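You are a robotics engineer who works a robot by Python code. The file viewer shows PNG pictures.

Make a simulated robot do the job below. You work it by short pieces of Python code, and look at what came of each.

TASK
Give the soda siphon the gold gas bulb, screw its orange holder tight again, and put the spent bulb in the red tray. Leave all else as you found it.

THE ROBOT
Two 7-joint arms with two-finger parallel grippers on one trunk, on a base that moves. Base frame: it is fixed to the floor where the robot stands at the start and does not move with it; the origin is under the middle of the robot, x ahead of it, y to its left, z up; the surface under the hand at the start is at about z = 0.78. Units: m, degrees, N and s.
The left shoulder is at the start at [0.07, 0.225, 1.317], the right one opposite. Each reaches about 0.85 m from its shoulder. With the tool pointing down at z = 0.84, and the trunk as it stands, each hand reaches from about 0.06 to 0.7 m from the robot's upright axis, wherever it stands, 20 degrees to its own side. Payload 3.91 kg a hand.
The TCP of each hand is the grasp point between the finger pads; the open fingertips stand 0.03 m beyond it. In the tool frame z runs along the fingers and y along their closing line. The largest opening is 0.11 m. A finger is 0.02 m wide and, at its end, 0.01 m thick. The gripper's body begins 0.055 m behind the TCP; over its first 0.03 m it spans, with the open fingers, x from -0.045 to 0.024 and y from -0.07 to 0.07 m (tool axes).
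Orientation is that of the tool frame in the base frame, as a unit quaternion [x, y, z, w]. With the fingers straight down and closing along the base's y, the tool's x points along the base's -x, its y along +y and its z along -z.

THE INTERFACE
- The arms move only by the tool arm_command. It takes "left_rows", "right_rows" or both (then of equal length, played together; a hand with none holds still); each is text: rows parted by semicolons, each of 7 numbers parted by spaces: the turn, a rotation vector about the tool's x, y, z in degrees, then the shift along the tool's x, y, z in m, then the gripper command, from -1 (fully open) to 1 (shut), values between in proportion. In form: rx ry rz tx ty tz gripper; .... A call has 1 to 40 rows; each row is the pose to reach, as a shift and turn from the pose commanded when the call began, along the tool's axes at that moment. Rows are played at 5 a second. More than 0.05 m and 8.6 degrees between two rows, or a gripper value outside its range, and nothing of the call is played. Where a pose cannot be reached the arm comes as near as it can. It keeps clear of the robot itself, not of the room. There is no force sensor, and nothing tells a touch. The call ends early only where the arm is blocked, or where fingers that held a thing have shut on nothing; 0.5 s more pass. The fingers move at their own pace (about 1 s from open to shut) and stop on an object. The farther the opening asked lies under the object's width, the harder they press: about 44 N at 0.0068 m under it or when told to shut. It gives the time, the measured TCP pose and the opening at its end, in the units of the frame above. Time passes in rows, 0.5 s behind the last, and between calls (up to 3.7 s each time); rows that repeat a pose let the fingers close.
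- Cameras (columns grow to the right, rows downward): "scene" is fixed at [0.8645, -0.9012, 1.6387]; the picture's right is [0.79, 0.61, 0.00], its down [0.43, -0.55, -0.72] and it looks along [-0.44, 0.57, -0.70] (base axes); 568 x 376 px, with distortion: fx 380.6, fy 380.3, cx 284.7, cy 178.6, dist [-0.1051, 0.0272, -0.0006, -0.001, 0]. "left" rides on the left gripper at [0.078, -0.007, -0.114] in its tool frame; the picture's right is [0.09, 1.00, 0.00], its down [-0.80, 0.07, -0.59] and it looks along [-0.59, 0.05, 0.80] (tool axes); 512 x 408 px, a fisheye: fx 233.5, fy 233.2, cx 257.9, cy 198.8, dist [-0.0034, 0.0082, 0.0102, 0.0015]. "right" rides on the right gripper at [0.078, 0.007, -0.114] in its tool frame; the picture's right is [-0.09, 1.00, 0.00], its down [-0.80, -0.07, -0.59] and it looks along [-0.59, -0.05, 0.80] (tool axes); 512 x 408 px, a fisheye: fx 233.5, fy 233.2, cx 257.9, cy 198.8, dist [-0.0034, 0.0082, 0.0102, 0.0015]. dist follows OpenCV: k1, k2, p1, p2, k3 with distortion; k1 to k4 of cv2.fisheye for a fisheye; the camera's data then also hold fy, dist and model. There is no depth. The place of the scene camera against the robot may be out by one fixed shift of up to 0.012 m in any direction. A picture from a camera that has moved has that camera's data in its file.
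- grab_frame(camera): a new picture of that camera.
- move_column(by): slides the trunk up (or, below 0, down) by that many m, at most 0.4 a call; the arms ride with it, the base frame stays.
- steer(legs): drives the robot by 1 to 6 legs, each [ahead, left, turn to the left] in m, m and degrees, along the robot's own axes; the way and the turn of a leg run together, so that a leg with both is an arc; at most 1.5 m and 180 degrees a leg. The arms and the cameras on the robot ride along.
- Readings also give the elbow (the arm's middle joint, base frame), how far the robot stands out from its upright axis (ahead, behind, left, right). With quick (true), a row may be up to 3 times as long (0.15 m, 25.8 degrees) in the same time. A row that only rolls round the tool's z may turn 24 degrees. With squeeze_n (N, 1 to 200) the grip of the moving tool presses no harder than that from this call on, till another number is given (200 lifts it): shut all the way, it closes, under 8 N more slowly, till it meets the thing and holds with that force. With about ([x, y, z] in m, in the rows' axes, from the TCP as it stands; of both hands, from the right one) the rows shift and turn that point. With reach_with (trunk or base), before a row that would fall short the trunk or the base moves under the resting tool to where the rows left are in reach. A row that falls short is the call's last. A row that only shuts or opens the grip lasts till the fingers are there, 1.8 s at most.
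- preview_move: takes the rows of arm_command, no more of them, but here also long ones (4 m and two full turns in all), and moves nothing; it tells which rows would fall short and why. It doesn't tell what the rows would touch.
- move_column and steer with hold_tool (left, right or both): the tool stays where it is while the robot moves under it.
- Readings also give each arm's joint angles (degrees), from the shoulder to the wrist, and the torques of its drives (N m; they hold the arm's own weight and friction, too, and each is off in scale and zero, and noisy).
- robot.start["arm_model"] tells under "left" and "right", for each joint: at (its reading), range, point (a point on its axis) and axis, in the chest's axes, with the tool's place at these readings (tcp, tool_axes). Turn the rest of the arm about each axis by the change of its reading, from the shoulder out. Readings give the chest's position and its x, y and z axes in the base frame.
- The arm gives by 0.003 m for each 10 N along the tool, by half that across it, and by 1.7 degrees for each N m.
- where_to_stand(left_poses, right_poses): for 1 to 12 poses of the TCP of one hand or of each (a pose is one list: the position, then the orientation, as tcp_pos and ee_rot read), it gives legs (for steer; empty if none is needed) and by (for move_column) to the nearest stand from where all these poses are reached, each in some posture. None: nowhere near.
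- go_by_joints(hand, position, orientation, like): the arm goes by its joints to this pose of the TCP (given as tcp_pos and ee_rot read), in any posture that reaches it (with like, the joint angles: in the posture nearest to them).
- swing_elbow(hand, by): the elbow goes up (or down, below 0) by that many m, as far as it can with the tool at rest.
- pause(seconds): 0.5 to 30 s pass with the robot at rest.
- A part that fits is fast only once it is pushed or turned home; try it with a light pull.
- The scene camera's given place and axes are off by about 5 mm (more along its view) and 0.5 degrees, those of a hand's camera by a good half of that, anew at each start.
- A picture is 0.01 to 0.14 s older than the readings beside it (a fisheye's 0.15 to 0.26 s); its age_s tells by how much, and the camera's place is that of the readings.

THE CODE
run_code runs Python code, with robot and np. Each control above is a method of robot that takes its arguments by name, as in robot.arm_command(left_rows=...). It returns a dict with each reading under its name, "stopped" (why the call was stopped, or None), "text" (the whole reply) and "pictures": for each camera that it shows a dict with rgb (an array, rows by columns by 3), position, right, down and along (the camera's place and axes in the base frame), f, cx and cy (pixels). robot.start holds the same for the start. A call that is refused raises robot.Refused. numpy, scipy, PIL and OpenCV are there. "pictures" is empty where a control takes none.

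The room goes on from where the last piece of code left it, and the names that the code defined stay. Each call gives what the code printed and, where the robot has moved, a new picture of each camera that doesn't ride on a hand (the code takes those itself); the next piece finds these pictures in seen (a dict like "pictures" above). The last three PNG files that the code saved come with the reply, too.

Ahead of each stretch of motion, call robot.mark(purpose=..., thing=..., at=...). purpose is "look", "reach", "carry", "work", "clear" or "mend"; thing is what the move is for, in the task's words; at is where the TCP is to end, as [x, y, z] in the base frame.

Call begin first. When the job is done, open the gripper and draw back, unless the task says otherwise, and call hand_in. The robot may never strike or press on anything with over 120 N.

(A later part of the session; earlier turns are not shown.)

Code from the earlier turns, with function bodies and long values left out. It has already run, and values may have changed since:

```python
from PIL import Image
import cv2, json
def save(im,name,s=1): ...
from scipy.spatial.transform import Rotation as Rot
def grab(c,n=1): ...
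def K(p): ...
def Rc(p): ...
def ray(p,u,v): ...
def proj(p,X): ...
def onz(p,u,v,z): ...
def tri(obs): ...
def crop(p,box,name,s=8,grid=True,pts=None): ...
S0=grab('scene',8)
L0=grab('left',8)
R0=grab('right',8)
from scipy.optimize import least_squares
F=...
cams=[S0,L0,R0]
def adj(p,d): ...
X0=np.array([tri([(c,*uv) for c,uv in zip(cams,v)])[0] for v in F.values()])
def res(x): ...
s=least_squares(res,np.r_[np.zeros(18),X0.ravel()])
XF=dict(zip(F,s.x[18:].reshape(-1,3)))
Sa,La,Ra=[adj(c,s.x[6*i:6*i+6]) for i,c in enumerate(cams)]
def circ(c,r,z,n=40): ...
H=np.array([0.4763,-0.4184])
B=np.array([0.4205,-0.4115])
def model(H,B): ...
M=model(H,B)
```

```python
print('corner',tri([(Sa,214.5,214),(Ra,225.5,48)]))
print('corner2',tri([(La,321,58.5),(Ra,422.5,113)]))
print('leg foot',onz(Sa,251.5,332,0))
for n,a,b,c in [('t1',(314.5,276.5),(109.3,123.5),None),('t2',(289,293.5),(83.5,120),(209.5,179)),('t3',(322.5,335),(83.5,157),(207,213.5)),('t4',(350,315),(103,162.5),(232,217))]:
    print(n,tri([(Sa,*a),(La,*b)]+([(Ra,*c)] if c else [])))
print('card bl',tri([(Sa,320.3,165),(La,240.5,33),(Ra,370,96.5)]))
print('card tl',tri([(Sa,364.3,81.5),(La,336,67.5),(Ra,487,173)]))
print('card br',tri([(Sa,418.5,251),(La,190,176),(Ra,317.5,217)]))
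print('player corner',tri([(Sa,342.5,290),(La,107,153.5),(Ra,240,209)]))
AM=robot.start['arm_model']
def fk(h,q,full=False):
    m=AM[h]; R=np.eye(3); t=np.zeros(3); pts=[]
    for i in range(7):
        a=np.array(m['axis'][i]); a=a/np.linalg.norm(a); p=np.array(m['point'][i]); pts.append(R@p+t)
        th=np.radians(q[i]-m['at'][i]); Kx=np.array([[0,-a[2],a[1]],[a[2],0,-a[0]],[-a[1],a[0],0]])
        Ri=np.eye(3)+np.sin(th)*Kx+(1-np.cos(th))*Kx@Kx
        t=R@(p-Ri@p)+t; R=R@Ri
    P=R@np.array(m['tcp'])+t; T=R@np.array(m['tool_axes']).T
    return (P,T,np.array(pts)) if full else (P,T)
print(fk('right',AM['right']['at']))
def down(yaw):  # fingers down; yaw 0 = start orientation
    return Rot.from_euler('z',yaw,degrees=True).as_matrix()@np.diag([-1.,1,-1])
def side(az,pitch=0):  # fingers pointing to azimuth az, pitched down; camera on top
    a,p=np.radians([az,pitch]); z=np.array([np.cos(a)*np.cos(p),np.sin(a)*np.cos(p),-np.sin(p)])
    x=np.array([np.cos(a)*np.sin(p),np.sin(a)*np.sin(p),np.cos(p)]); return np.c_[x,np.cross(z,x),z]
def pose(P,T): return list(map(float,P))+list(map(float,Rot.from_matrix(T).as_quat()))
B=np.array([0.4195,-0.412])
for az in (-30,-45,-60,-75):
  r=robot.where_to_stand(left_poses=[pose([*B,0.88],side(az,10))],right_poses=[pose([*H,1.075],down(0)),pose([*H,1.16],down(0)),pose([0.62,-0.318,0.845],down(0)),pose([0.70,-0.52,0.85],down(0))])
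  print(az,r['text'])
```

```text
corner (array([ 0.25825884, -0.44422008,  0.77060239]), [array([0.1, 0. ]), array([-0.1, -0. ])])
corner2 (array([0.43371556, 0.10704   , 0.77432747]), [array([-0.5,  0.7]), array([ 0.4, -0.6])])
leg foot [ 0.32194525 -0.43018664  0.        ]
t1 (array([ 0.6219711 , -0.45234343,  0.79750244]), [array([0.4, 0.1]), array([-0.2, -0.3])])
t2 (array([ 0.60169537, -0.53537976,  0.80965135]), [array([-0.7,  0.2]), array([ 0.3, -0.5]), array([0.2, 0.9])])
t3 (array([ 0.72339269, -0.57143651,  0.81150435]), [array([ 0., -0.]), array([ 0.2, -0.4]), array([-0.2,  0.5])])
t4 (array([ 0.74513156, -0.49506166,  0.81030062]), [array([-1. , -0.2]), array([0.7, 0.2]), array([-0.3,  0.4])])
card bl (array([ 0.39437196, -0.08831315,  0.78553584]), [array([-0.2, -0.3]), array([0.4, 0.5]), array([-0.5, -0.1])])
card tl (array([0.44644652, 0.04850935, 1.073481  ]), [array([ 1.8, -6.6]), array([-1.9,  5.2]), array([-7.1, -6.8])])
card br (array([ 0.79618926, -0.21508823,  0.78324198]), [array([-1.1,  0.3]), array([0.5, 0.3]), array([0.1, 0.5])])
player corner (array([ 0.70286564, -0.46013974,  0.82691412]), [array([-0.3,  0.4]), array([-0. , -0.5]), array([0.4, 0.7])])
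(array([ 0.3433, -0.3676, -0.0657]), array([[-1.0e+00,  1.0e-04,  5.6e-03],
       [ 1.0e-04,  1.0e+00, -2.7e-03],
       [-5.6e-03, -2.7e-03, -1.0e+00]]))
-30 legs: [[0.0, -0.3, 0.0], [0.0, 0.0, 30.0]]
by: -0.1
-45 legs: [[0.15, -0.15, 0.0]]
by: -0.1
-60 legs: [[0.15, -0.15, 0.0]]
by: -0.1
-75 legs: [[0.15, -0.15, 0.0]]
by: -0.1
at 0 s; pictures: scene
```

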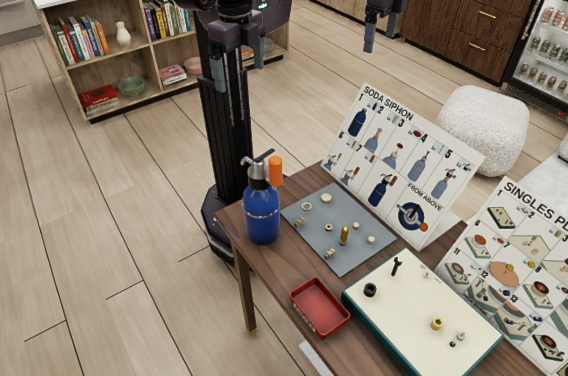

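```python
import time
def chest(st): # x,y,heading,z
    R=Rot.from_euler('z',st[2],degrees=True).as_matrix(); return np.array([st[0],st[1],st[3]])+R@np.array([0.004,-0.004,0]),R
def ik(h,P,T,st,q0=None,freeroll=False):
    c,R=chest(st); Pl=R.T@(np.array(P)-c); Tl=R.T@T
    rg=np.array(AM[h]['range']); mid=rg.mean(1); hw=(rg[:,1]-rg[:,0])/2
    if q0 is None: q0=np.clip(AM[h]['at'],rg[:,0]+2,rg[:,1]-2)
    def f(q):
        p,t=fk(h,q)
        e=(t[:,2]-Tl[:,2]) if freeroll else (t-Tl).ravel()
        return np.r_[(p-Pl)*1000,e*200,0.5*((q-mid)/hw)**3]
    s=least_squares(f,q0,bounds=(rg[:,0],rg[:,1]),max_nfev=150)
    p,t,pts=fk(h,s.x,True)
    return s.x,np.linalg.norm(s.fun[:-7]),np.min(hw-abs(s.x-mid)),pts@R.T+c
qs={'left':np.array([30,50,-40,80,0,0,0.]),'right':np.array([50,70,30,80,-30,40,0.])}
G=np.array([0.6197,-0.3177]); TR=np.array([0.673,-0.514])
t=time.time()
for st in [(0.08,-0.15,-10,1.316),(0.08,-0.15,-10,1.24),(0.09,-0.16,0,1.316),(0.09,-0.16,0,1.24),(0.06,-0.2,0,1.26)]:
    print(st,'leg',np.hypot(st[0]-0.315,st[1]+0.425).round(3))
    for n,h,P,T,fr in [('hold45','left',[*B,0.885],side(-45,15),0),('hold60','left',[*B,0.885],side(-60,15),0),('hold60_0','left',[*B,0.885],side(-60,0),0),('H','right',[*H,1.075],down(0),1),('Hup','right',[*H,1.17],down(0),1),('G','right',[*G,0.85],down(0),1),('tray','right',[*TR,0.83],down(0),1),('park','right',[0.56,-0.45,0.845],down(0),1),('peg1','right',[0.62,-0.25,0.85],down(0),1)]:
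        q,e,m,pts=ik(h,P,T,st,qs[h],fr); print('  ',n,q.round(0),round(e,1),round(m),'elbow',pts[3].round(2))
print(time.time()-t)
```

```text
(0.08, -0.15, -10, 1.316) leg 0.362
   hold45 [  26.    3. -105.   77.   54.  -26. -146.] 0.0 26 elbow [0.31 0.03 1.04]
   hold60 [  34.   11. -106.   83.   38.  -19. -139.] 0.0 33 elbow [0.35 0.07 1.07]
   hold60_0 [  24.    8. -101.   71.   46.    4. -142.] 0.0 30 elbow [0.31 0.06 1.04]
   H [-50. 143.  44. 116. -60.  20. -37.] 0.0 4 elbow [ 0.28 -0.59  1.46]
   Hup [-37. 143.  45. 115. -66.  34. -36.] 0.0 4 elbow [ 0.24 -0.58  1.51]
   G [  74.    5. -107.   47.  -66.    1.  -30.] 0.0 18 elbow [ 0.39 -0.44  1.23]
   tray [  71.    2. -147.   13.  -44.   44.  -76.] 6.4 0 elbow [ 0.38 -0.44  1.2 ]
   park [  74.   32. -106.   70.  -63.   -4.  -18.] 0.0 21 elbow [ 0.34 -0.57  1.24]
   peg1 [  73.   -5. -106.   39.  -67.    1.  -36.] 0.0 17 elbow [ 0.4  -0.39  1.22]
(0.08, -0.15, -10, 1.24) leg 0.362
   hold45 [  35.    6. -107.   92.   58.  -38. -151.] 0.0 21 elbow [0.35 0.04 0.99]
   hold60 [  42.   14. -107.   98.   38.  -30. -139.] 0.0 33 elbow [0.39 0.08 1.02]
   hold60_0 [  31.   13. -103.   88.   46.   -8. -146.] 0.0 26 elbow [0.34 0.08 0.98]
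   H [-39. 143.  45. 116. -64.  31. -36.] 0.0 4 elbow [ 0.24 -0.58  1.42]
   Hup [-27. 147.  45. 111. -70.  46. -36.] 0.0 0 elbow [ 0.21 -0.56  1.47]
   G [  89.    9. -116.   62.  -66.   11.  -27.] 0.0 18 elbow [ 0.4  -0.46  1.23]
   tray [  83.    9. -133.   26.  -60.   34.  -43.] 0.0 14 elbow [ 0.39 -0.47  1.19]
   park [  89.   34. -114.   81.  -65.    3.  -15.] 0.0 19 elbow [ 0.34 -0.58  1.23]
   peg1 [  88.   -1. -116.   56.  -67.   12.  -32.] 0.0 17 elbow [ 0.41 -0.41  1.22]
(0.09, -0.16, 0, 1.316) leg 0.348
   hold45 [  26.   -1. -108.   75.   48.  -23. -146.] 0.0 22 elbow [0.29 0.04 1.04]
   hold60 [  33.    6. -107.   80.   32.  -15. -140.] 0.0 29 elbow [0.32 0.07 1.06]
   hold60_0 [  25.    3. -104.   68.   41.    7. -142.] 0.0 26 elbow [0.28 0.06 1.04]
   H [-37. 131.  30. 127. -59.  17. -29.] 0.0 16 elbow [ 0.3  -0.6   1.47]
   Hup [-21. 134.  31. 126. -65.  33. -22.] 0.0 13 elbow [ 0.25 -0.6   1.51]
   G [  76.   24. -108.   67.  -63.   -3.  -20.] 0.0 21 elbow [ 0.43 -0.49  1.24]
   tray [  70.   28. -104.   35.  -63.    8.  -31.] 0.0 21 elbow [ 0.42 -0.51  1.22]
   park [  70.   49. -101.   83.  -62.  -10.  -19.] 0.0 22 elbow [ 0.36 -0.6   1.24]
   peg1 [  76.   14. -109.   62.  -64.   -2.  -24.] 0.0 20 elbow [ 0.45 -0.44  1.24]
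(0.09, -0.16, 0, 1.24) leg 0.348
   hold45 [  35.    1. -111.   90.   51.  -37. -149.] 0.0 23 elbow [0.33 0.05 0.99]
   hold60 [  42.    9. -108.   95.   31.  -27. -138.] 0.0 32 elbow [0.35 0.09 1.01]
   hold60_0 [  32.    8. -106.   86.   41.   -6. -145.] 0.0 27 elbow [0.32 0.08 0.98]
   H [-24. 133.  30. 127. -64.  30.  26.] 0.0 14 elbow [ 0.26 -0.6   1.43]
   Hup [-11. 139.  31. 122. -69.  46. -26.] 0.0 8 elbow [ 0.22 -0.57  1.47]
   G [  90.   26. -116.   79.  -65.    5.  -18.] 0.0 19 elbow [ 0.44 -0.5   1.23]
   tray [  83.   36. -111.   53.  -66.   10.  -23.] 0.0 18 elbow [ 0.41 -0.55  1.2 ]
   park [  87.   53. -111.   94.  -67.   -3.   16.] 0.0 17 elbow [ 0.36 -0.61  1.22]
   peg1 [  90.   16. -116.   74.  -65.    7.  -23.] 0.0 19 elbow [ 0.45 -0.45  1.23]
(0.06, -0.2, 0, 1.26) leg 0.34
   hold45 [  36.    9. -109.   92.   47.  -32. -145.] 0.0 27 elbow [0.3  0.05 1.01]
   hold60 [  41.   16. -106.   95.   28.  -20. -137.] 0.0 35 elbow [0.32 0.09 1.04]
   hold60_0 [  33.   14. -104.   86.   39.   -0. -142.] 0.0 30 elbow [0.29 0.07 1.01]
   H [-37. 138.  40. 121. -63.  27. -33.] 0.0 9 elbow [ 0.28 -0.62  1.44]
   Hup [-23. 142.  40. 117. -68.  42. -33.] 0.0 5 elbow [ 0.24 -0.6   1.48]
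   G [  86.   16. -114.   64.  -65.    7.  -24.] 0.0 19 elbow [ 0.42 -0.49  1.23]
   tray [  79.   24. -112.   37.  -66.   15.  -31.] 0.0 18 elbow [ 0.41 -0.53  1.2 ]
   park [  84.   43. -111.   85.  -65.   -2.  -14.] 0.0 19 elbow [ 0.36 -0.62  1.23]
   peg1 [  85.    5. -115.   56.  -66.    9.  -29.] 0.0 18 elbow [ 0.43 -0.43  1.23]
2.795203685760498
at 0 s; pictures: none, as the robot has not moved
```

```python
bl=np.array([0.3944,-0.0883,0.7855]);br=np.array([0.7962,-0.2151,0.7832]); e=(br-bl)/np.linalg.norm(br-bl)
o,d=ray(Sa,364.3,81.5); tl=o+d*((bl-o)@e)/(d@e); print('tl',tl,proj(La,tl),proj(Ra,tl), tri([(Sa,364.3,81.5),(La,336,67.5)]))
o,d=ray(Sa,485.5,156); tr_=o+d*((br-o)@e)/(d@e); print('tr',tr_)
for uv in [(278,8),(296,34),(320,43.5),(350,43),(375,29),(387,9)]:
    print([onz(Ra,*uv,z)[:2].round(3) for z in (0.05,0.15,0.25)])
for uv in [(201,210),(205,243),(210,250),(232,267)]:
    print('s',[onz(Sa,*uv,z)[:2].round(3) for z in (0.02,0.15,0.25)])
crop(Sa,(185,165,295,345),'a.png',6)
q0=np.array(AM['right']['at'])
for st in [(0.09,-0.16,0,1.316),(0.06,-0.2,0,1.316),(0.07,-0.18,5,1.316),(0.05,-0.22,10,1.316)]:
    print(st,'leg',np.hypot(st[0]-0.32,st[1]+0.43).round(3))
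    c,R=chest(st)
    for n,h,P,T,fr,qq in [('hold35','left',[*B,0.885],side(-35,18)@np.diag([-1,-1,1]),0,[30,0,-100,80,40,-20,40]),('hold50','left',[*B,0.885],side(-50,18)@np.diag([-1,-1,1]),0,[30,0,-100,80,40,-20,40]),('G','right',[*G,0.85],down(0),1,0),('tray','right',[*TR,0.83],down(0),1,0),('H','right',[*H,1.075],down(0),1,0),('Hup','right',[*H,1.16],down(0),1,0)]:
        q,e_,m,pts=ik(h,P,T,st,np.array(qq if qq else [110,50,-120,120,-65,30,0.]),fr); print('  ',n,q.round(0),round(e_,1),round(m),'elbow',pts[3].round(2),'j5',pts[4].round(2))
    print([ (R@fk('right',q0+(q-q0)*a)[0]+c).round(2).tolist() for a in np.linspace(0,1,6)])
```

```text
tl [0.44101788 0.05468336 1.04670593] [[333.08138486  67.60800523]] [[474.08254666 157.24099168]] (array([0.43958899, 0.0592552 , 1.0441882 ]), [array([ 0.2, -0. ]), array([-0.2, -0.4])])
tr [ 0.84232818 -0.07378412  1.05078699]
[array([ 0.047, -0.246]), array([ 0.064, -0.255]), array([ 0.081, -0.264])]
[array([ 0.195, -0.163]), array([ 0.201, -0.179]), array([ 0.207, -0.194])]
[array([ 0.249, -0.037]), array([ 0.251, -0.062]), array([ 0.252, -0.087])]
[array([0.239, 0.135]), array([0.241, 0.096]), array([0.244, 0.058])]
[array([0.144, 0.287]), array([0.153, 0.238]), array([0.163, 0.188])]
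[array([0.016, 0.364]), array([0.036, 0.308]), array([0.055, 0.252])]
s [array([-0.358, -0.078]), array([-0.259, -0.143]), array([-0.182, -0.194])]
s [array([-0.175, -0.223]), array([-0.091, -0.278]), array([-0.026, -0.319])]
s [array([-0.123, -0.239]), array([-0.043, -0.291]), array([ 0.019, -0.332])]
s [array([ 0.036, -0.244]), array([ 0.103, -0.296]), array([ 0.155, -0.337])]
(0.09, -0.16, 0, 1.316) leg 0.355
   hold35 [  1.  -6. -81.  74.  44. -11.   7.] 0.0 17 elbow [0.17 0.01 1.02] j5 [ 0.21 -0.26  0.95]
   hold50 [  7.   3. -80.  81.  26. -13.  12.] 0.0 26 elbow [0.2  0.06 1.02] j5 [ 0.26 -0.21  0.95]
   G [  76.   24. -108.   67.  -63.   -3.  -20.] 0.0 21 elbow [ 0.43 -0.49  1.24] j5 [ 0.62 -0.32  1.11]
   tray [  70.   28. -104.   35.  -63.    8.  -31.] 0.0 21 elbow [ 0.42 -0.51  1.22] j5 [ 0.67 -0.5   1.09]
   H [ 125.   60. -126.  125.  -76.   11.   31.] 0.0 8 elbow [ 0.3  -0.64  1.4 ] j5 [ 0.46 -0.41  1.34]
   Hup [ 144.   56. -131.  125.  -80.   26.   32.] 0.0 4 elbow [ 0.28 -0.63  1.45] j5 [ 0.45 -0.4   1.42]
[[0.44, -0.53, 1.25], [0.42, -0.55, 1.21], [0.44, -0.5, 1.17], [0.46, -0.42, 1.15], [0.46, -0.38, 1.15], [0.48, -0.42, 1.16]]
(0.06, -0.2, 0, 1.316) leg 0.347
   hold35 [  4.   1. -79.  81.  41. -13.  10.] 0.0 24 elbow [0.15 0.01 1.02] j5 [ 0.21 -0.26  0.95]
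   hold50 [ 11.  10. -80.  86.  24. -14.  17.] 0.0 33 elbow [0.19 0.05 1.02] j5 [ 0.26 -0.21  0.95]
   G [  75.   13. -108.   53.  -65.    1.  -25.] 0.0 19 elbow [ 0.41 -0.48  1.24] j5 [ 0.62 -0.32  1.12]
   tray [  73.   15. -126.   24.  -55.   27.  -43.] 0.0 21 elbow [ 0.41 -0.49  1.22] j5 [ 0.66 -0.48  1.09]
   H [ 123.   49. -125.  119.  -71.   14.   28.] 0.0 13 elbow [ 0.31 -0.64  1.42] j5 [ 0.46 -0.41  1.34]
   Hup [ 139.   46. -129.  119.  -74.   28.   28.] 0.0 10 elbow [ 0.28 -0.63  1.48] j5 [ 0.44 -0.4   1.42]
[[0.41, -0.57, 1.25], [0.4, -0.58, 1.21], [0.43, -0.52, 1.17], [0.45, -0.43, 1.16], [0.45, -0.38, 1.15], [0.48, -0.42, 1.16]]
(0.07, -0.18, 5, 1.316) leg 0.354
   hold35 [  4.  -5. -82.  75.  40. -13.   9.] 0.0 18 elbow [0.15 0.01 1.02] j5 [ 0.21 -0.26  0.95]
   hold50 [ 10.   3. -80.  81.  20. -12.  14.] 0.0 26 elbow [0.17 0.05 1.02] j5 [ 0.26 -0.21  0.95]
   G [  76.   27. -107.   66.  -63.   -2.  -20.] 0.0 21 elbow [ 0.43 -0.49  1.24] j5 [ 0.62 -0.32  1.11]
   tray [  70.   33. -102.   37.  -62.    8.  -29.] 0.0 22 elbow [ 0.42 -0.52  1.22] j5 [ 0.67 -0.5   1.09]
   H [ 125.   63. -126.  125.  -78.   10.   32.] 0.0 6 elbow [ 0.31 -0.65  1.4 ] j5 [ 0.46 -0.41  1.34]
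   Hup [ 145.   59. -132.  125.  -81.   25.   32.] 0.0 3 elbow [ 0.29 -0.64  1.45] j5 [ 0.45 -0.4   1.42]
[[0.45, -0.52, 1.25], [0.43, -0.54, 1.21], [0.44, -0.49, 1.17], [0.46, -0.42, 1.15], [0.46, -0.38, 1.15], [0.48, -0.42, 1.16]]
(0.05, -0.22, 10, 1.316) leg 0.342
   hold35 [  6.  -0. -81.  79.  33. -13.  11.] 0.0 23 elbow [ 0.12 -0.    1.02] j5 [ 0.21 -0.26  0.95]
   hold50 [ 13.   7. -80.  83.  14. -12.  17.] 0.0 30 elbow [0.15 0.04 1.02] j5 [ 0.26 -0.21  0.95]
   G [  75.   27. -107.   64.  -63.   -2.  -20.] 0.0 21 elbow [ 0.44 -0.5   1.24] j5 [ 0.62 -0.32  1.12]
   tray [  69.   36. -101.   40.  -62.    6.  -27.] 0.0 22 elbow [ 0.42 -0.55  1.22] j5 [ 0.67 -0.51  1.09]
   H [ 125.   62. -126.  125.  -77.   10.   32.] 0.0 7 elbow [ 0.33 -0.66  1.4 ] j5 [ 0.46 -0.41  1.34]
   Hup [ 145.   58. -132.  125.  -81.   25.   32.] 0.0 3 elbow [ 0.31 -0.65  1.45] j5 [ 0.45 -0.41  1.42]
[[0.46, -0.53, 1.25], [0.44, -0.55, 1.21], [0.45, -0.5, 1.17], [0.46, -0.42, 1.15], [0.46, -0.38, 1.15], [0.48, -0.42, 1.16]]
at 0 s; pictures: a.png
```

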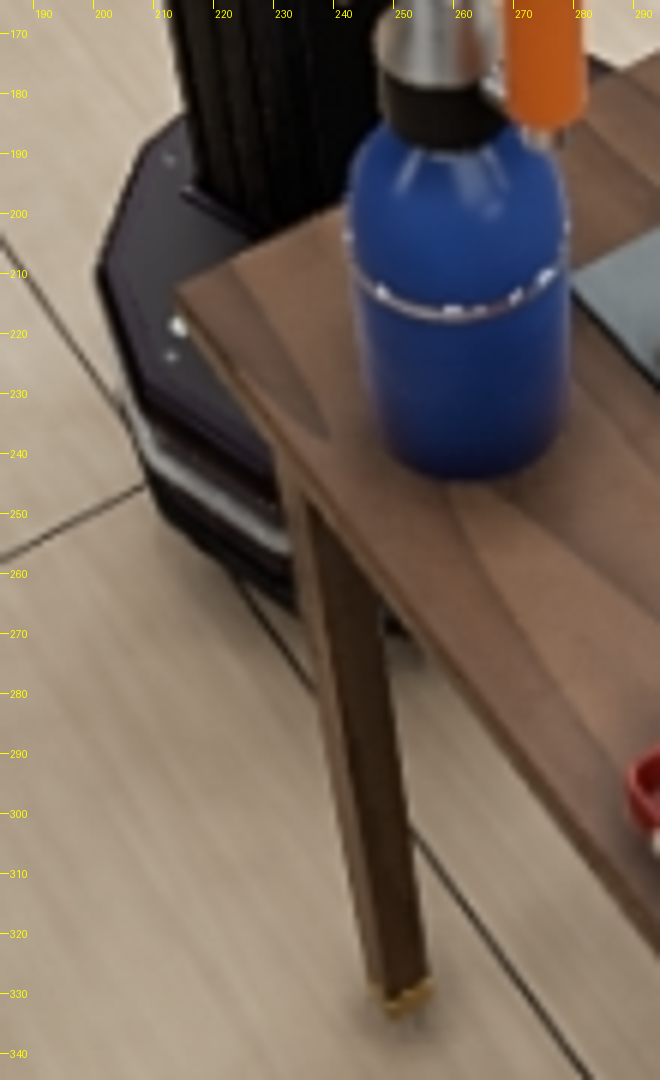

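```python
robot.mark(purpose='reach',thing='soda siphon',at=[0.408,-0.562,1.246])
r=robot.steer(legs=[[0.055,-0.19,0]]); print(r['text']); last=r
S1=grab('scene',6);L1=grab('left',6);R1=grab('right',6)
save(L1['rgb'],'l.png',2);save(R1['rgb'],'r.png',2)
```

```text
time: 2.4
left_tcp_pos: [0.5667, -0.2326, 1.252]
left_ee_rot: [-0.001, 1.0, 0.001, 0.0]
left_opening: 0.1098
left_joint angles: [129.8, -5.3, -114.0, 65.8, -83.8, 46.9, 154.9]
left_joint torques: [15.89, 7.6, 6.74, -5.0, 0.16, -0.07, 0.06]
left_elbow: [0.3574, -0.0144, 1.4994]
right_tcp_pos: [0.4085, -0.563, 1.2463]
right_ee_rot: [0.0, 1.0, 0.002, -0.002]
right_opening: 0.11
right_joint angles: [8.8, 132.4, 6.7, 121.6, -78.2, 43.7, 125.5]
right_joint torques: [6.77, 9.43, 4.71, -4.44, -0.1, 0.2, -0.03]
right_elbow: [0.116, -0.6369, 1.52]
trunk travel left (down, up): [-0.812, 0.128]
robot x, y, heading: [0.0541, -0.1946, 0.1]
stands out: [0.563, 0.265, 0.281, 0.53]
chest position: [0.0606, -0.1952, 1.3159]
chest axes: [[1.0, 0.0016, -0.0039], [-0.0016, 1.0, 0.0031], [0.0039, -0.0031, 1.0]]
at 2 s; pictures: scene, l.png, r.png
```

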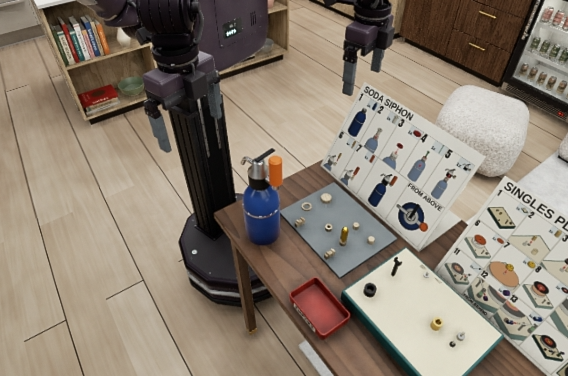

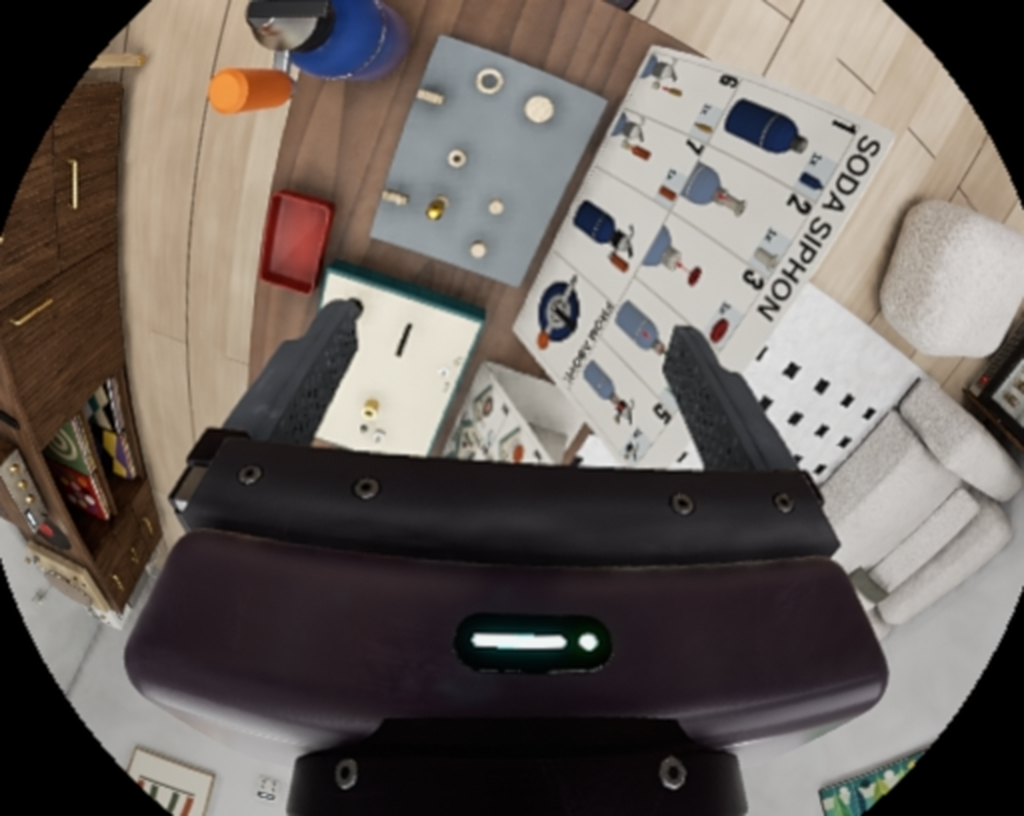

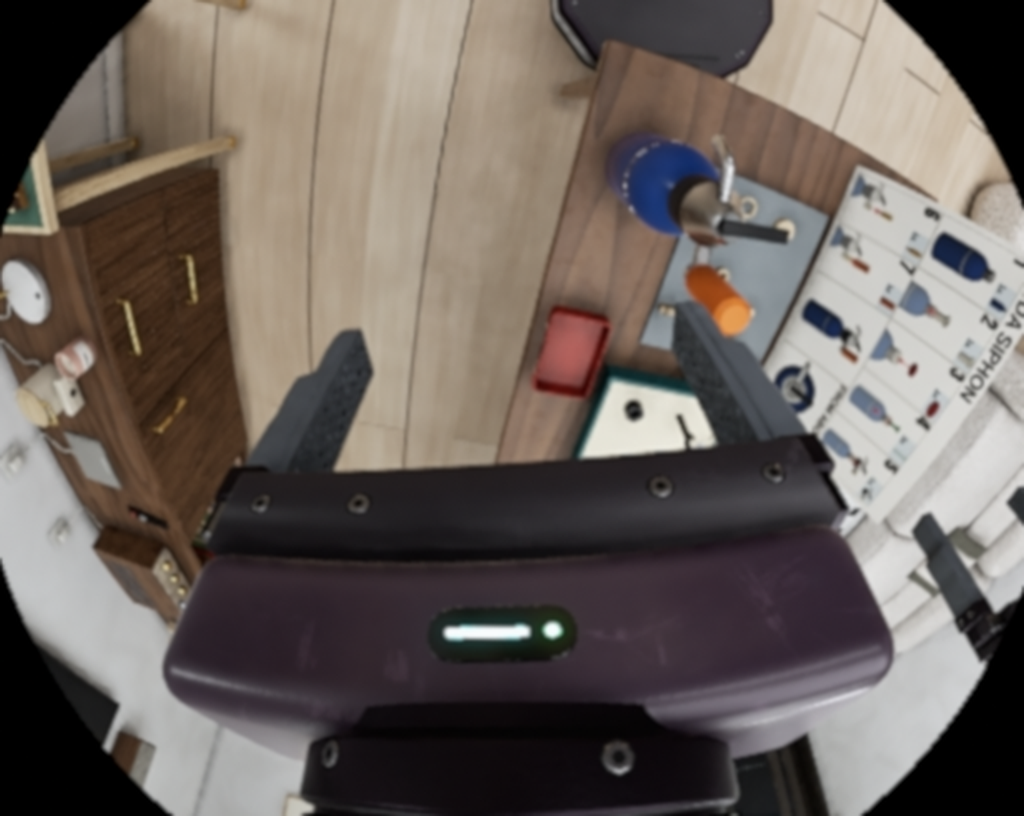

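```python
from scipy.spatial.transform import Slerp
from scipy.interpolate import PchipInterpolator
def meas(r,h): return np.array(r[h+'_tcp_pos']),Rot.from_quat(r[h+'_ee_rot']).as_matrix()
for h,ps,rs in [('left',[L0,L1],[robot.start,last]),('right',[R0,R1],[robot.start,last])]:
    for p,r in zip(ps,rs):
        P,T=meas(r,h); print(h,(T.T@(p['position']-P)).round(4),(Rc(p)@T).round(4).tolist())
for p,d in[(L1,s.x[6:12]),(R1,s.x[12:18])]:
    print({k:proj(adj(p,d),XF[k])[0].round(1).tolist() for k in ['htop','nut','bulb','A','C']})
CMD={h:(meas(last,h)[0],down(0)) for h in('left','right')}
GR={'left':-1.,'right':-1.}
def g_of(w): return float(np.clip(1-2*w/0.11,-1,1))
def rows_of(h,poses,base=None):
    P0_,T0=base or CMD[h]; out=[]; prev=np.zeros(3)
    for P,T,g in poses:
        rv=Rot.from_matrix(T0.T@T).as_rotvec(degrees=True); t=T0.T@(np.array(P)-P0_)
        n=np.linalg.norm(rv)
        if n>1e-6:
            alt=rv*(1-360/n)
            if np.linalg.norm(alt-prev)<np.linalg.norm(rv-prev): rv=alt
        prev=rv
        out.append('%.4f %.4f %.4f %.5f %.5f %.5f %.4f'%(*rv,*t,g))
    return '; '.join(out)
def path(h,wps,n=None,v=0.035,w=7.5,ease=True,base=None,g0=None):
    # smooth path through waypoints (P,T,g)
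    W=[(*(base or CMD[h]),GR[h] if g0 is None else g0)]+[(np.array(P,float),T,g) for P,T,g in wps]
    L=[0]
    for a,b in zip(W,W[1:]):
        L.append(L[-1]+max(np.linalg.norm(a[0]-b[0])/v,np.degrees(Rot.from_matrix(a[1].T@b[1]).magnitude())/w,0.3))
    ip=PchipInterpolator(L,np.array([np.r_[x[0],x[2]] for x in W])); sl=Slerp(L,Rot.from_matrix([x[1] for x in W]))
    if n is None: n=int(np.ceil(L[-1]))+(1 if ease else 0)
    wt=np.ones(n)
    if ease and n>2: wt[0]=wt[-1]=0.5
    ss=np.minimum(np.cumsum(wt)/wt.sum()*L[-1],L[-1])
    return [(ip(x)[:3],sl(x).as_matrix(),float(np.clip(ip(x)[3],-1,1))) for x in ss]
def show(r,hs=('left','right')):
    print('t',r['time'],'stopped',r['stopped'],'chest',r['chest position'])
    for h in hs:
        P,T=meas(r,h); print(' ',h,P,'err mm',((P-CMD[h][0])*1000).round(1),'deg',Rot.from_matrix(T@CMD[h][1].T).as_rotvec(degrees=True).round(2),'open',r[h+'_opening'],'\n    q',r[h+'_joint angles'],'tau',r[h+'_joint torques'],'elbow',r[h+'_elbow'])
def play(left=None,right=None,**kw):
    global last
    a={}
    if left: a['left_rows']=rows_of('left',left)
    if right: a['right_rows']=rows_of('right',right)
    r=robot.arm_command(**a,**kw); last=r
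    for h,p in(('left',left),('right',right)):
        if p: CMD[h]=(np.array(p[-1][0]),p[-1][1]); GR[h]=p[-1][2]
    show(r,[h for h,p in(('left',left),('right',right)) if p])
    if r['stopped']: print(r['text'])
    return r
def prev(left=None,right=None):
    a={}
    if left: a['left_rows']=rows_of('left',left)
    if right: a['right_rows']=rows_of('right',right)
    try: print(robot.preview_move(**a)['text'])
    except robot.Refused as e: print('refused',e)
AZ=-48; TL=side(AZ,18)@np.diag([-1,-1,1]); dL=np.array([np.cos(np.radians(AZ)),np.sin(np.radians(AZ)),0])
PL=np.array([*B,0.887])-0.012*dL
PLpre=PL-0.085*dL+[0,0,0.02]
pl=path('left',[(PLpre,TL,-1)]); print(len(pl),PLpre)
prev(left=pl+[(PL,TL,-1)])
prev(right=[([*H,1.15],down(0),0),([*H,1.075],down(0),0),([*H,1.16],down(0),0),([0.59,-0.43,1.14],down(0),0),([0.59,-0.43,0.845],down(0),0),([0.59,-0.43,0.95],down(0),0),([*G,0.95],down(0),0),([*G,0.85],down(0),0)])
```

```text
left [ 0.0776 -0.0074 -0.1144] [[0.0877, 0.9962, -0.0011], [-0.7994, 0.0697, -0.5967], [-0.5944, 0.0532, 0.8024]]
left [ 0.0779 -0.006  -0.1134] [[0.0875, 0.9962, -0.0012], [-0.8025, 0.0698, -0.5927], [-0.5902, 0.0528, 0.8055]]
right [ 0.0801  0.006  -0.1152] [[-0.0881, 0.9961, 0.0016], [-0.8004, -0.0699, -0.5953], [-0.593, -0.0538, 0.8034]]
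right [ 0.0797  0.0062 -0.1145] [[-0.0867, 0.9963, 0.0009], [-0.8006, -0.0692, -0.5951], [-0.5927, -0.0524, 0.8036]]
{'htop': [111.1, 46.1], 'nut': [227.2, 79.1], 'bulb': [215.8, 106.4], 'A': [302.8, 49.9], 'C': [183.8, 118.1]}
{'htop': [367.0, 159.6], 'nut': [360.9, 137.8], 'bulb': [358.9, 165.0], 'A': [413.9, 108.0], 'C': [319.3, 171.6]}
13 [ 0.35459433 -0.33991495  0.907     ]
left hand would fall short: row 11, 12, 13, 14 (row 11: the arm would meet the robot's body; short by 0.006 m and 1.0 degrees; another posture of the arm reaches the last pose; with reach_with the robot looks for a place from which the rows are in reach)
right hand would fall short: row 5, 6, 7, 8 (row 5: joint 1, 2 at its end (1 is at the shoulder); short by 0.159 m and 0.0 degrees; another posture of the arm reaches the last pose; with reach_with the robot looks for a place from which the rows are in reach)
at 2 s; pictures: scene
```

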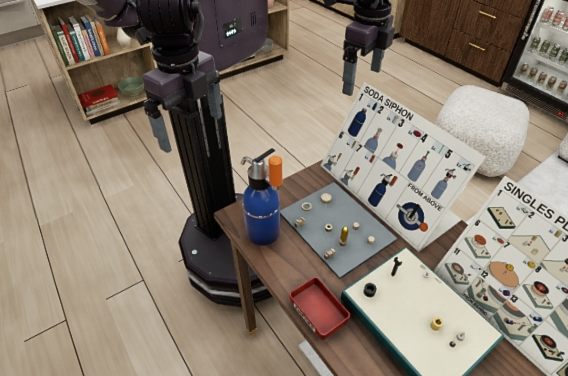

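```python
ST=(0.056,-0.1915,0,1.316)
def simarm(h,poses,q):
    c,R=chest(ST); q=np.array(q,float); out=[]; rg=np.array(AM[h]['range'])
    for P,T,g in poses:
        for it in range(8):
            p,t=fk(h,q); e=np.r_[R.T@(np.array(P)-c)-p,0.3*Rot.from_matrix(R.T@T@t.T).as_rotvec()]
            J=np.zeros((6,7))
            for i in range(7):
                q2=q.copy();q2[i]+=0.01;p2,t2=fk(h,q2);J[:,i]=np.r_[p2-p,0.3*Rot.from_matrix(t2@t.T).as_rotvec()]/0.01
            q=np.clip(q+0.6*np.linalg.pinv(J)@e,rg[:,0],rg[:,1])
        out.append((q.copy(),fk(h,q,True)[2]@R.T+c))
    return out
for AZ,pit in [(-55,18),(-62,18),(-70,18),(-62,25),(-80,18)]:
    TL=side(AZ,pit)@np.diag([-1,-1,1]); dL=np.array([np.cos(np.radians(AZ)),np.sin(np.radians(AZ)),0])
    PL=np.array([*B,0.887])-0.012*dL
    PLpre=PL-0.085*dL+[0,0,0.03]
    pl=path('left',[(PLpre,TL,-1)]); print(AZ,pit,len(pl),PLpre.round(3))
    prev(left=pl+[(PL,TL,-1)])
    o=simarm('left',pl+[(PL,TL,-1)],last['left_joint angles'])
    for q,pts in o[-8::2]+o[-1:]: print('    ',q.round(0),'el',pts[3].round(2),'j5',pts[4].round(2),'j6',pts[5].round(2))
```

```text
-55 18 13 [ 0.364 -0.333  0.917]
every row is in reach
     [ 110.   11. -113.  121.  -47.  -30.  168.] el [0.41 0.07 1.41] j5 [ 0.36 -0.18  1.29] j6 [ 0.36 -0.21  1.22]
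     [ 104.    5. -129.  123.  -18.  -52.  147.] el [0.42 0.04 1.38] j5 [ 0.34 -0.16  1.19] j6 [ 0.32 -0.2   1.13]
     [ 106.  -23. -147.  117.   31.  -67.  131.] el [ 0.39 -0.1   1.38] j5 [ 0.3  -0.18  1.12] j6 [ 0.26 -0.23  1.08]
     [ 109.  -23. -147.  113.   -1.  -87.  172.] el [ 0.39 -0.09  1.39] j5 [ 0.33 -0.19  1.13] j6 [ 0.31 -0.22  1.06]
     [ 107.  -23. -147.   96.   22.  -75.  169.] el [ 0.39 -0.1   1.38] j5 [ 0.39 -0.24  1.13] j6 [ 0.38 -0.29  1.08]
-62 18 14 [ 0.374 -0.326  0.917]
every row is in reach
     [ 109.   14. -118.  123.  -36.  -32.  156.] el [0.41 0.09 1.4 ] j5 [ 0.37 -0.16  1.27] j6 [ 0.37 -0.19  1.2 ]
     [ 102.   10. -135.  123.    0.  -47.  126.] el [0.42 0.07 1.36] j5 [ 0.35 -0.13  1.17] j6 [ 0.33 -0.18  1.12]
     [  89.   -0. -147.  114.   46.  -48.   90.] el [0.43 0.02 1.3 ] j5 [ 0.32 -0.13  1.07] j6 [ 0.3  -0.2   1.06]
     [  69.    7. -147.  103.   56.  -33.   64.] el [0.4  0.06 1.2 ] j5 [ 0.29 -0.1   0.98] j6 [ 0.29 -0.18  0.98]
     [  64.   -2. -141.   85.   43.  -30.   75.] el [0.39 0.01 1.17] j5 [ 0.33 -0.17  0.96] j6 [ 0.33 -0.24  0.95]
-70 18 14 [ 0.386 -0.321  0.917]
every row is in reach
     [ 107.   19. -118.  122.  -30.  -28.  145.] el [0.4  0.11 1.39] j5 [ 0.39 -0.14  1.26] j6 [ 0.38 -0.18  1.2 ]
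     [  97.   19. -133.  121.    4.  -37.  112.] el [0.41 0.11 1.34] j5 [ 0.37 -0.11  1.16] j6 [ 0.36 -0.17  1.12]
     [  85.   12. -146.  113.   37.  -32.   83.] el [0.42 0.08 1.28] j5 [ 0.34 -0.08  1.06] j6 [ 0.33 -0.16  1.04]
     [  73.   11. -147.  102.   49.  -21.   67.] el [0.4  0.08 1.21] j5 [ 0.33 -0.08  0.99] j6 [ 0.33 -0.15  0.98]
     [  66.    0. -141.   84.   39.  -20.   76.] el [0.39 0.02 1.18] j5 [ 0.35 -0.16  0.96] j6 [ 0.35 -0.23  0.95]
-62 25 13 [ 0.374 -0.326  0.917]
every row is in reach
     [ 111.   13. -114.  120.  -43.  -22.  161.] el [0.4  0.08 1.42] j5 [ 0.38 -0.17  1.29] j6 [ 0.38 -0.2   1.22]
     [ 103.   11. -127.  122.  -19.  -41.  139.] el [0.42 0.07 1.37] j5 [ 0.36 -0.15  1.2 ] j6 [ 0.34 -0.19  1.14]
     [  96.   -0. -147.  117.   26.  -48.  107.] el [0.43 0.02 1.33] j5 [ 0.34 -0.12  1.1 ] j6 [ 0.31 -0.18  1.06]
     [  78.    3. -147.  107.   47.  -40.   75.] el [0.42 0.04 1.24] j5 [ 0.31 -0.12  1.02] j6 [ 0.3  -0.19  1.01]
     [  71.   -4. -142.   89.   32.  -36.   86.] el [ 0.4  -0.    1.21] j5 [ 0.34 -0.18  0.99] j6 [ 0.33 -0.25  0.97]
-80 18 15 [ 0.403 -0.316  0.917]
every row is in reach
     [ 102.   25. -120.  120.  -21.  -23.  128.] el [0.4  0.14 1.37] j5 [ 0.41 -0.11  1.24] j6 [ 0.4  -0.16  1.18]
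     [  92.   25. -130.  118.    6.  -24.   99.] el [0.4  0.15 1.31] j5 [ 0.39 -0.08  1.14] j6 [ 0.38 -0.15  1.11]
     [  81.   22. -138.  109.   26.  -15.   77.] el [0.4  0.13 1.26] j5 [ 0.37 -0.07  1.06] j6 [ 0.37 -0.14  1.03]
     [  73.   18. -141.   99.   37.   -4.   67.] el [0.4  0.11 1.22] j5 [ 0.36 -0.07  1.  ] j6 [ 0.37 -0.14  0.98]
     [  65.    5. -135.   82.   32.   -5.   72.] el [0.39 0.04 1.18] j5 [ 0.38 -0.15  0.97] j6 [ 0.39 -0.22  0.95]
at 2 s; pictures: scene
```

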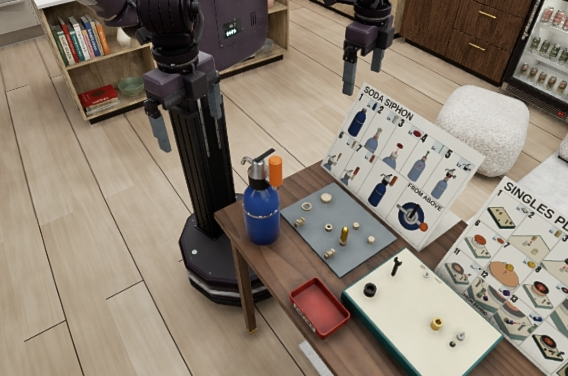

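```python
a_,b_=np.meshgrid(np.linspace(0,1,30),np.linspace(0,1,20))
card=bl+a_.reshape(-1,1)*(br-bl)+b_.reshape(-1,1)*(tl-bl)
siph=np.vstack([circ(B,0.049,z,16) for z in np.arange(0.79,0.95,0.02)]+[circ(B,0.027,z,12) for z in np.arange(0.97,1.05,0.02)]+[circ(H,0.015,z,8) for z in np.arange(1.0,1.095,0.015)]+[np.linspace([*B,1.055],[0.4257,-0.3629,1.055],6),np.linspace([*B,1.03],[0.3747,-0.4068,1.03],5),[[0.359,-0.406,1.0]]])
def segd(a,b,X):
    t=np.clip((X-a)@(b-a)/((b-a)@(b-a)),0,1); return np.min(np.linalg.norm(X-a-t[:,None]*(b-a),axis=1))
def clear(h,q):
    c,R=chest(ST); P,T,pts=fk(h,q,True); P=R@P+c;T=R@T;pts=pts@R.T+c
    segs=[(pts[1],pts[3],.06),(pts[3],pts[4],.055),(pts[4],pts[5],.05),(pts[5],P-0.09*T[:,2],.045),(P+T@[-.01,-.05,-.08],P+T@[-.01,.05,-.08],.035),(P+T@[0,0,-.114],P+T@[.078,0,-.114],.03),(P+T@[0,.06,-.05],P+T@[0,.06,.025],.008),(P+T@[0,-.06,-.05],P+T@[0,-.06,.025],.008)]
    return [round(min(segd(a,b,X)-r for a,b,r in segs),3) for X in(card,siph)],P.round(3).tolist(),pts[3].round(2).tolist(),pts[4].round(2).tolist()
for AZ,pit in [(-50,18),(-58,18)]:
    TL=side(AZ,pit)@np.diag([-1,-1,1]); dL=np.array([np.cos(np.radians(AZ)),np.sin(np.radians(AZ)),0])
    PL=np.array([*B,0.887])-0.012*dL
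    PLpre=PL-0.085*dL+[0,0,0.03]
    for qq in ([11,10,-80,86,24,-14,17.],):
        qL,e_,m,pts=ik('left',PLpre,TL,ST,np.array(qq)); print(AZ,qL.round(0),e_,m)
        q0=np.array(last['left_joint angles'])
        for a in np.linspace(0,1,11): print('   ',clear('left',q0+(qL-q0)*a))
        o=simarm('left',[(PL,TL,0)],qL); print('  in',o[0][0].round(),clear('left',o[0][0]))
```

```text
-50 [ -3.  23. -74. 106.  23. -14.   6.] 0.013534544517312393 37.68337105192913
    ([np.float64(0.249), np.float64(0.188)], [0.562, -0.232, 1.255], [0.36, -0.01, 1.5], [0.51, -0.25, 1.5])
    ([np.float64(0.227), np.float64(0.098)], [0.549, -0.27, 1.163], [0.4, 0.0, 1.44], [0.53, -0.25, 1.41])
    ([np.float64(0.242), np.float64(0.035)], [0.516, -0.315, 1.089], [0.42, 0.01, 1.38], [0.53, -0.24, 1.33])
    ([np.float64(0.208), np.float64(-0.002)], [0.47, -0.361, 1.037], [0.43, 0.03, 1.31], [0.52, -0.23, 1.26])
    ([np.float64(0.141), np.float64(-0.007)], [0.425, -0.403, 1.01], [0.42, 0.04, 1.25], [0.49, -0.23, 1.19])
    ([np.float64(0.083), np.float64(-0.03)], [0.39, -0.435, 1.002], [0.39, 0.06, 1.18], [0.46, -0.22, 1.13])
    ([np.float64(0.053), np.float64(-0.028)], [0.371, -0.452, 1.002], [0.36, 0.07, 1.13], [0.41, -0.2, 1.08])
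    ([np.float64(0.072), np.float64(-0.022)], [0.367, -0.451, 0.999], [0.31, 0.09, 1.08], [0.36, -0.19, 1.04])
    ([np.float64(0.112), np.float64(-0.004)], [0.37, -0.431, 0.986], [0.25, 0.1, 1.05], [0.31, -0.17, 1.01])
    ([np.float64(0.157), np.float64(0.014)], [0.37, -0.393, 0.957], [0.18, 0.12, 1.03], [0.25, -0.16, 0.99])
    ([np.float64(0.183), np.float64(0.038)], [0.357, -0.338, 0.917], [0.12, 0.13, 1.03], [0.19, -0.14, 0.98])
  in [  4.   8. -72.  87.  19. -12.  10.] ([np.float64(0.175), np.float64(0.002)], [0.412, -0.403, 0.887], [0.16, 0.06, 1.02], [0.25, -0.21, 0.95])
-58 [  1.  27. -69. 107.  10. -13.  12.] 0.013534546425773676 36.59787708953104
    ([np.float64(0.249), np.float64(0.188)], [0.562, -0.232, 1.255], [0.36, -0.01, 1.5], [0.51, -0.25, 1.5])
    ([np.float64(0.225), np.float64(0.103)], [0.549, -0.266, 1.168], [0.39, 0.0, 1.45], [0.53, -0.25, 1.42])
    ([np.float64(0.236), np.float64(0.043)], [0.517, -0.305, 1.097], [0.42, 0.02, 1.38], [0.53, -0.24, 1.34])
    ([np.float64(0.213), np.float64(-0.005)], [0.476, -0.345, 1.046], [0.43, 0.04, 1.32], [0.53, -0.23, 1.27])
    ([np.float64(0.148), np.float64(-0.004)], [0.435, -0.382, 1.017], [0.42, 0.05, 1.25], [0.5, -0.22, 1.21])
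    ([np.float64(0.089), np.float64(-0.025)], [0.403, -0.411, 1.003], [0.4, 0.07, 1.19], [0.47, -0.2, 1.15])
    ([np.float64(0.052), np.float64(-0.009)], [0.384, -0.427, 0.998], [0.36, 0.09, 1.14], [0.44, -0.19, 1.1])
    ([np.float64(0.059), np.float64(-0.004)], [0.378, -0.427, 0.992], [0.31, 0.1, 1.09], [0.39, -0.17, 1.05])
    ([np.float64(0.09), np.float64(-0.006)], [0.378, -0.411, 0.978], [0.26, 0.12, 1.06], [0.34, -0.15, 1.02])
    ([np.float64(0.125), np.float64(0.006)], [0.378, -0.378, 0.952], [0.2, 0.13, 1.04], [0.29, -0.13, 1.0])
    ([np.float64(0.156), np.float64(0.038)], [0.368, -0.33, 0.917], [0.14, 0.15, 1.04], [0.24, -0.11, 0.98])
  in [  7.  11. -69.  88.   7. -10.  13.] ([np.float64(0.146), np.float64(0.003)], [0.413, -0.402, 0.887], [0.17, 0.07, 1.02], [0.28, -0.18, 0.96])
at 2 s; pictures: none, as the robot has not moved
```

```python
def hclear(P,T,w=0.11,X=None):
    X=siph if X is None else X; y=w/2+0.008
    segs=[(P-0.245*T[:,2],P-0.09*T[:,2],.045),(P+T@[-.01,-.05,-.085],P+T@[-.01,.05,-.085],.035),(P+T@[0,0,-.114],P+T@[.078,0,-.114],.03),(P+T@[0,y,-.05],P+T@[0,y,.025],.008),(P+T@[0,-y,-.05],P+T@[0,-y,.025],.008)]
    return round(float(min(segd(a,b,X)-r for a,b,r in segs)),3)
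AZ,pit=-62,20
TL=side(AZ,pit)@np.diag([-1,-1,1]); dL=np.array([np.cos(np.radians(AZ)),np.sin(np.radians(AZ)),0])
PL=np.array([*B,0.887])-0.013*dL
PLpre=PL-0.08*dL+[0,0,0.028]
Tm=Slerp([0,1],Rot.from_matrix([CMD['left'][1],TL]))(0.68).as_matrix()
pl=path('left',[([0.395,-0.275,1.03],Tm,-1),(PLpre,TL,-1)])
print([hclear(P,T) for P,T,g in pl]); prev(left=pl+[(PL,TL,-1)])
o=simarm('left',pl+[(PL,TL,-1)],last['left_joint angles'])
for q,pts in o[::2]: print(q.round(),clear('left',q))
```

```text
[0.173, 0.147, 0.125, 0.108, 0.084, 0.062, 0.048, 0.048, 0.059, 0.059, 0.054, 0.044, 0.038, 0.037]
every row is in reach
[ 128.   -0. -110.   74.  -80.   41.  160.] ([np.float64(0.241), np.float64(0.174)], [0.552, -0.233, 1.24], [0.36, 0.01, 1.5], [0.5, -0.24, 1.49])
[ 124.   13. -102.  103.  -69.   20.  172.] ([np.float64(0.226), np.float64(0.127)], [0.499, -0.237, 1.192], [0.37, 0.08, 1.48], [0.42, -0.2, 1.44])
[ 116.   18. -100.  120.  -64.   -2.  172.] ([np.float64(0.222), np.float64(0.084)], [0.454, -0.246, 1.142], [0.39, 0.11, 1.44], [0.37, -0.17, 1.38])
[ 108.   18. -106.  130.  -56.  -25.  170.] ([np.float64(0.219), np.float64(0.049)], [0.42, -0.258, 1.091], [0.4, 0.11, 1.4], [0.34, -0.16, 1.32])
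[ 100.   19. -120.  132.  -30.  -47.  144.] ([np.float64(0.205), np.float64(0.06)], [0.398, -0.272, 1.039], [0.41, 0.11, 1.36], [0.33, -0.13, 1.23])
[  97.    6. -146.  125.   27.  -52.  104.] ([np.float64(0.14), np.float64(0.055)], [0.384, -0.292, 0.985], [0.42, 0.05, 1.34], [0.32, -0.1, 1.12])
[  77.    4. -147.  109.   53.  -40.   72.] ([np.float64(0.088), np.float64(0.03)], [0.383, -0.343, 0.957], [0.41, 0.04, 1.23], [0.3, -0.11, 1.02])
[  66.   -2. -141.   86.   40.  -32.   77.] ([np.float64(0.081), np.float64(0.002)], [0.413, -0.4, 0.887], [0.39, 0.01, 1.18], [0.33, -0.17, 0.97])
at 2 s; pictures: scene
```

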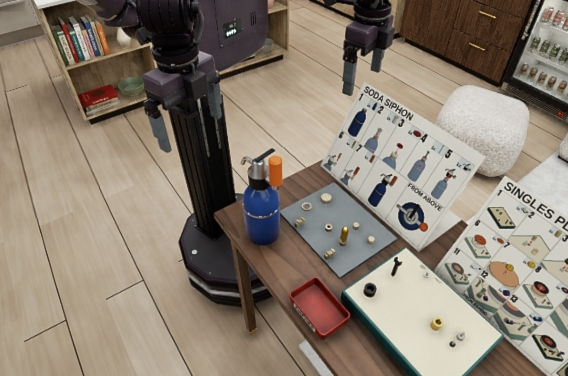

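```python
robot.mark(purpose='reach',thing='soda siphon',at=PL.tolist())
r=play(left=pl)
L2=grab('left',4); rL2=r
Mb=np.vstack([circ(B,0.0485,0.79),circ(B,0.0485,0.90),circ(B,0.026,0.98)])
crop(L2,(0,0,512,408),'l.png',2,pts=proj(L2,Mb))
```

```text
t 6.5 stopped None chest [0.0586, -0.1904, 1.3167]
  left [ 0.3752 -0.3274  0.915 ] err mm [-0.6  2.5  0. ] deg [ 0.07 -0.09 -0.06] open 0.1098 
    q [54.8, 21.7, -127.9, 105.4, 39.7, -24.3, 49.4] tau [9.62, 0.39, 7.7, 5.93, 1.61, 0.47, -0.03] elbow [0.3475, 0.1309, 1.1421]
at 6 s; pictures: scene, l.png
```

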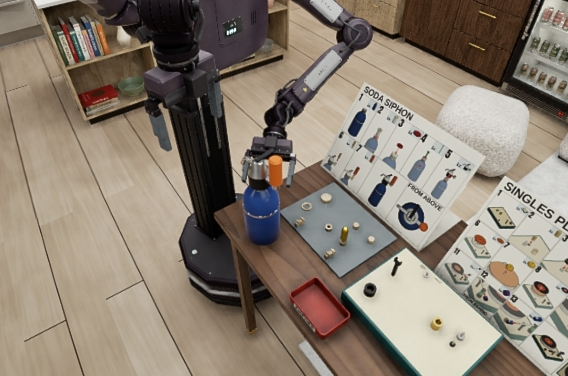

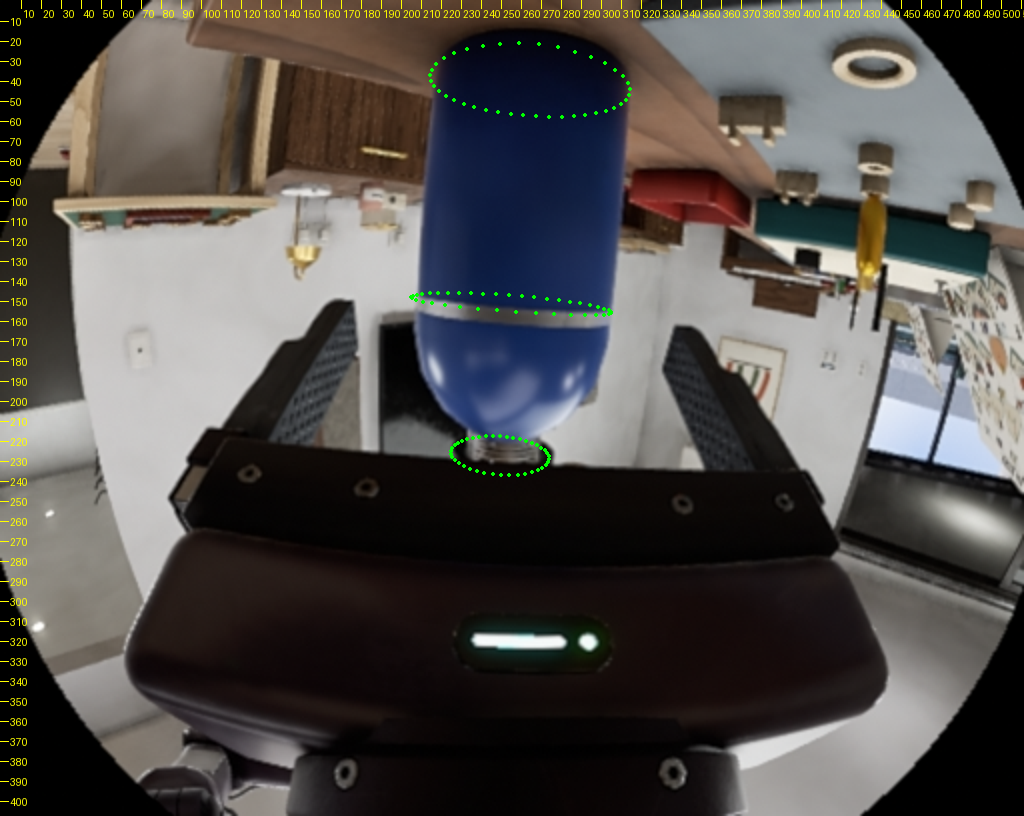

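```python
from scipy.ndimage import map_coordinates, gaussian_filter1d
def ortho(p,C,half=0.03,z0=None,z1=None,res=0.0002):
    # picture resampled on the upright plane through C that faces the camera
    d=np.array([C[0]-p['position'][0],C[1]-p['position'][1],0]); d/=np.linalg.norm(d); e=np.array([d[1],-d[0],0])
    us=np.arange(-half,half+1e-9,res); zs=np.arange(z1,z0,-res)
    U,Z=np.meshgrid(us,zs); X=np.array([C[0],C[1],0])+U.reshape(-1,1)*e+Z.reshape(-1,1)*[0,0,1]
    uv=proj(p,X).astype(np.float32)
    im=cv2.remap(p['rgb'],uv[:,0].reshape(U.shape),uv[:,1].reshape(U.shape),cv2.INTER_CUBIC)
    return im,us,zs,e
def oshow(items,name,half,z0,z1,res=0.0002):
    from PIL import ImageDraw
    ims=[]
    for p,C in items:
        im,us,zs,e=ortho(p,C,half,z0,z1,res); I=Image.fromarray(im); d=ImageDraw.Draw(I)
        for z in np.arange(np.ceil(z0*100)/100,z1,0.01):
            y=(z1-z)/res; d.line([(0,y),(10,y)],fill=(0,255,0)); d.text((12,y-5),'%.2f'%z,fill=(0,255,0)); d.line([(half/res,y-2),(half/res,y+2)],fill=(0,255,0))
        for u in np.arange(-0.1,0.1,0.01):
            x=(u+half)/res; d.line([(x,0),(x,8)],fill=(0,255,0))
        ims.append(np.array(I))
    Image.fromarray(np.hstack(ims)).save(name)
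def edges(p,C,z,rad,win=0.004,dz=0.003):
    im,us,zs,e=ortho(p,C,rad+win+0.004,z-dz,z+dz,0.0001)
    pr=im.astype(float).mean(0); g=np.linalg.norm(gaussian_filter1d(pr,3,axis=0,order=1),axis=1)
    o=[]
    for sg in(-1,1):
        m=abs(us-sg*rad)<win; o.append(us[m][np.argmax(g[m])])
    return (o[0]+o[1])/2,o[1]-o[0],e
for z in(0.83,0.86,0.885): print(edges(L2,B,z,0.049,0.006))
P,T=meas(rL2,'left'); print(T.T@(L2['position']-P)); print('bottle in tool',T.T@(np.array([*B,0.88])+edges(L2,B,0.87,0.049,0.006)[0]*edges(L2,B,0.87,0.049)[2]-P))
oshow([(L2,G),(Sa,G),(La,G),(Ra,G)],'a.png',0.025,0.775,0.885,0.00015)
```

```text
(np.float64(-0.0032499999999984), np.float64(0.1013000000000029), array([-0.87036678, -0.49240397,  0.        ]))
(np.float64(-0.0018999999999983613), np.float64(0.09660000000000277), array([-0.87036678, -0.49240397,  0.        ]))
(np.float64(-0.0015499999999983513), np.float64(0.09630000000000276), array([-0.87036678, -0.49240397,  0.        ]))
[ 0.07625669 -0.00677633 -0.11321934]
bottle in tool [0.00020316 0.0006269  0.10167702]
at 6 s; pictures: a.png
```

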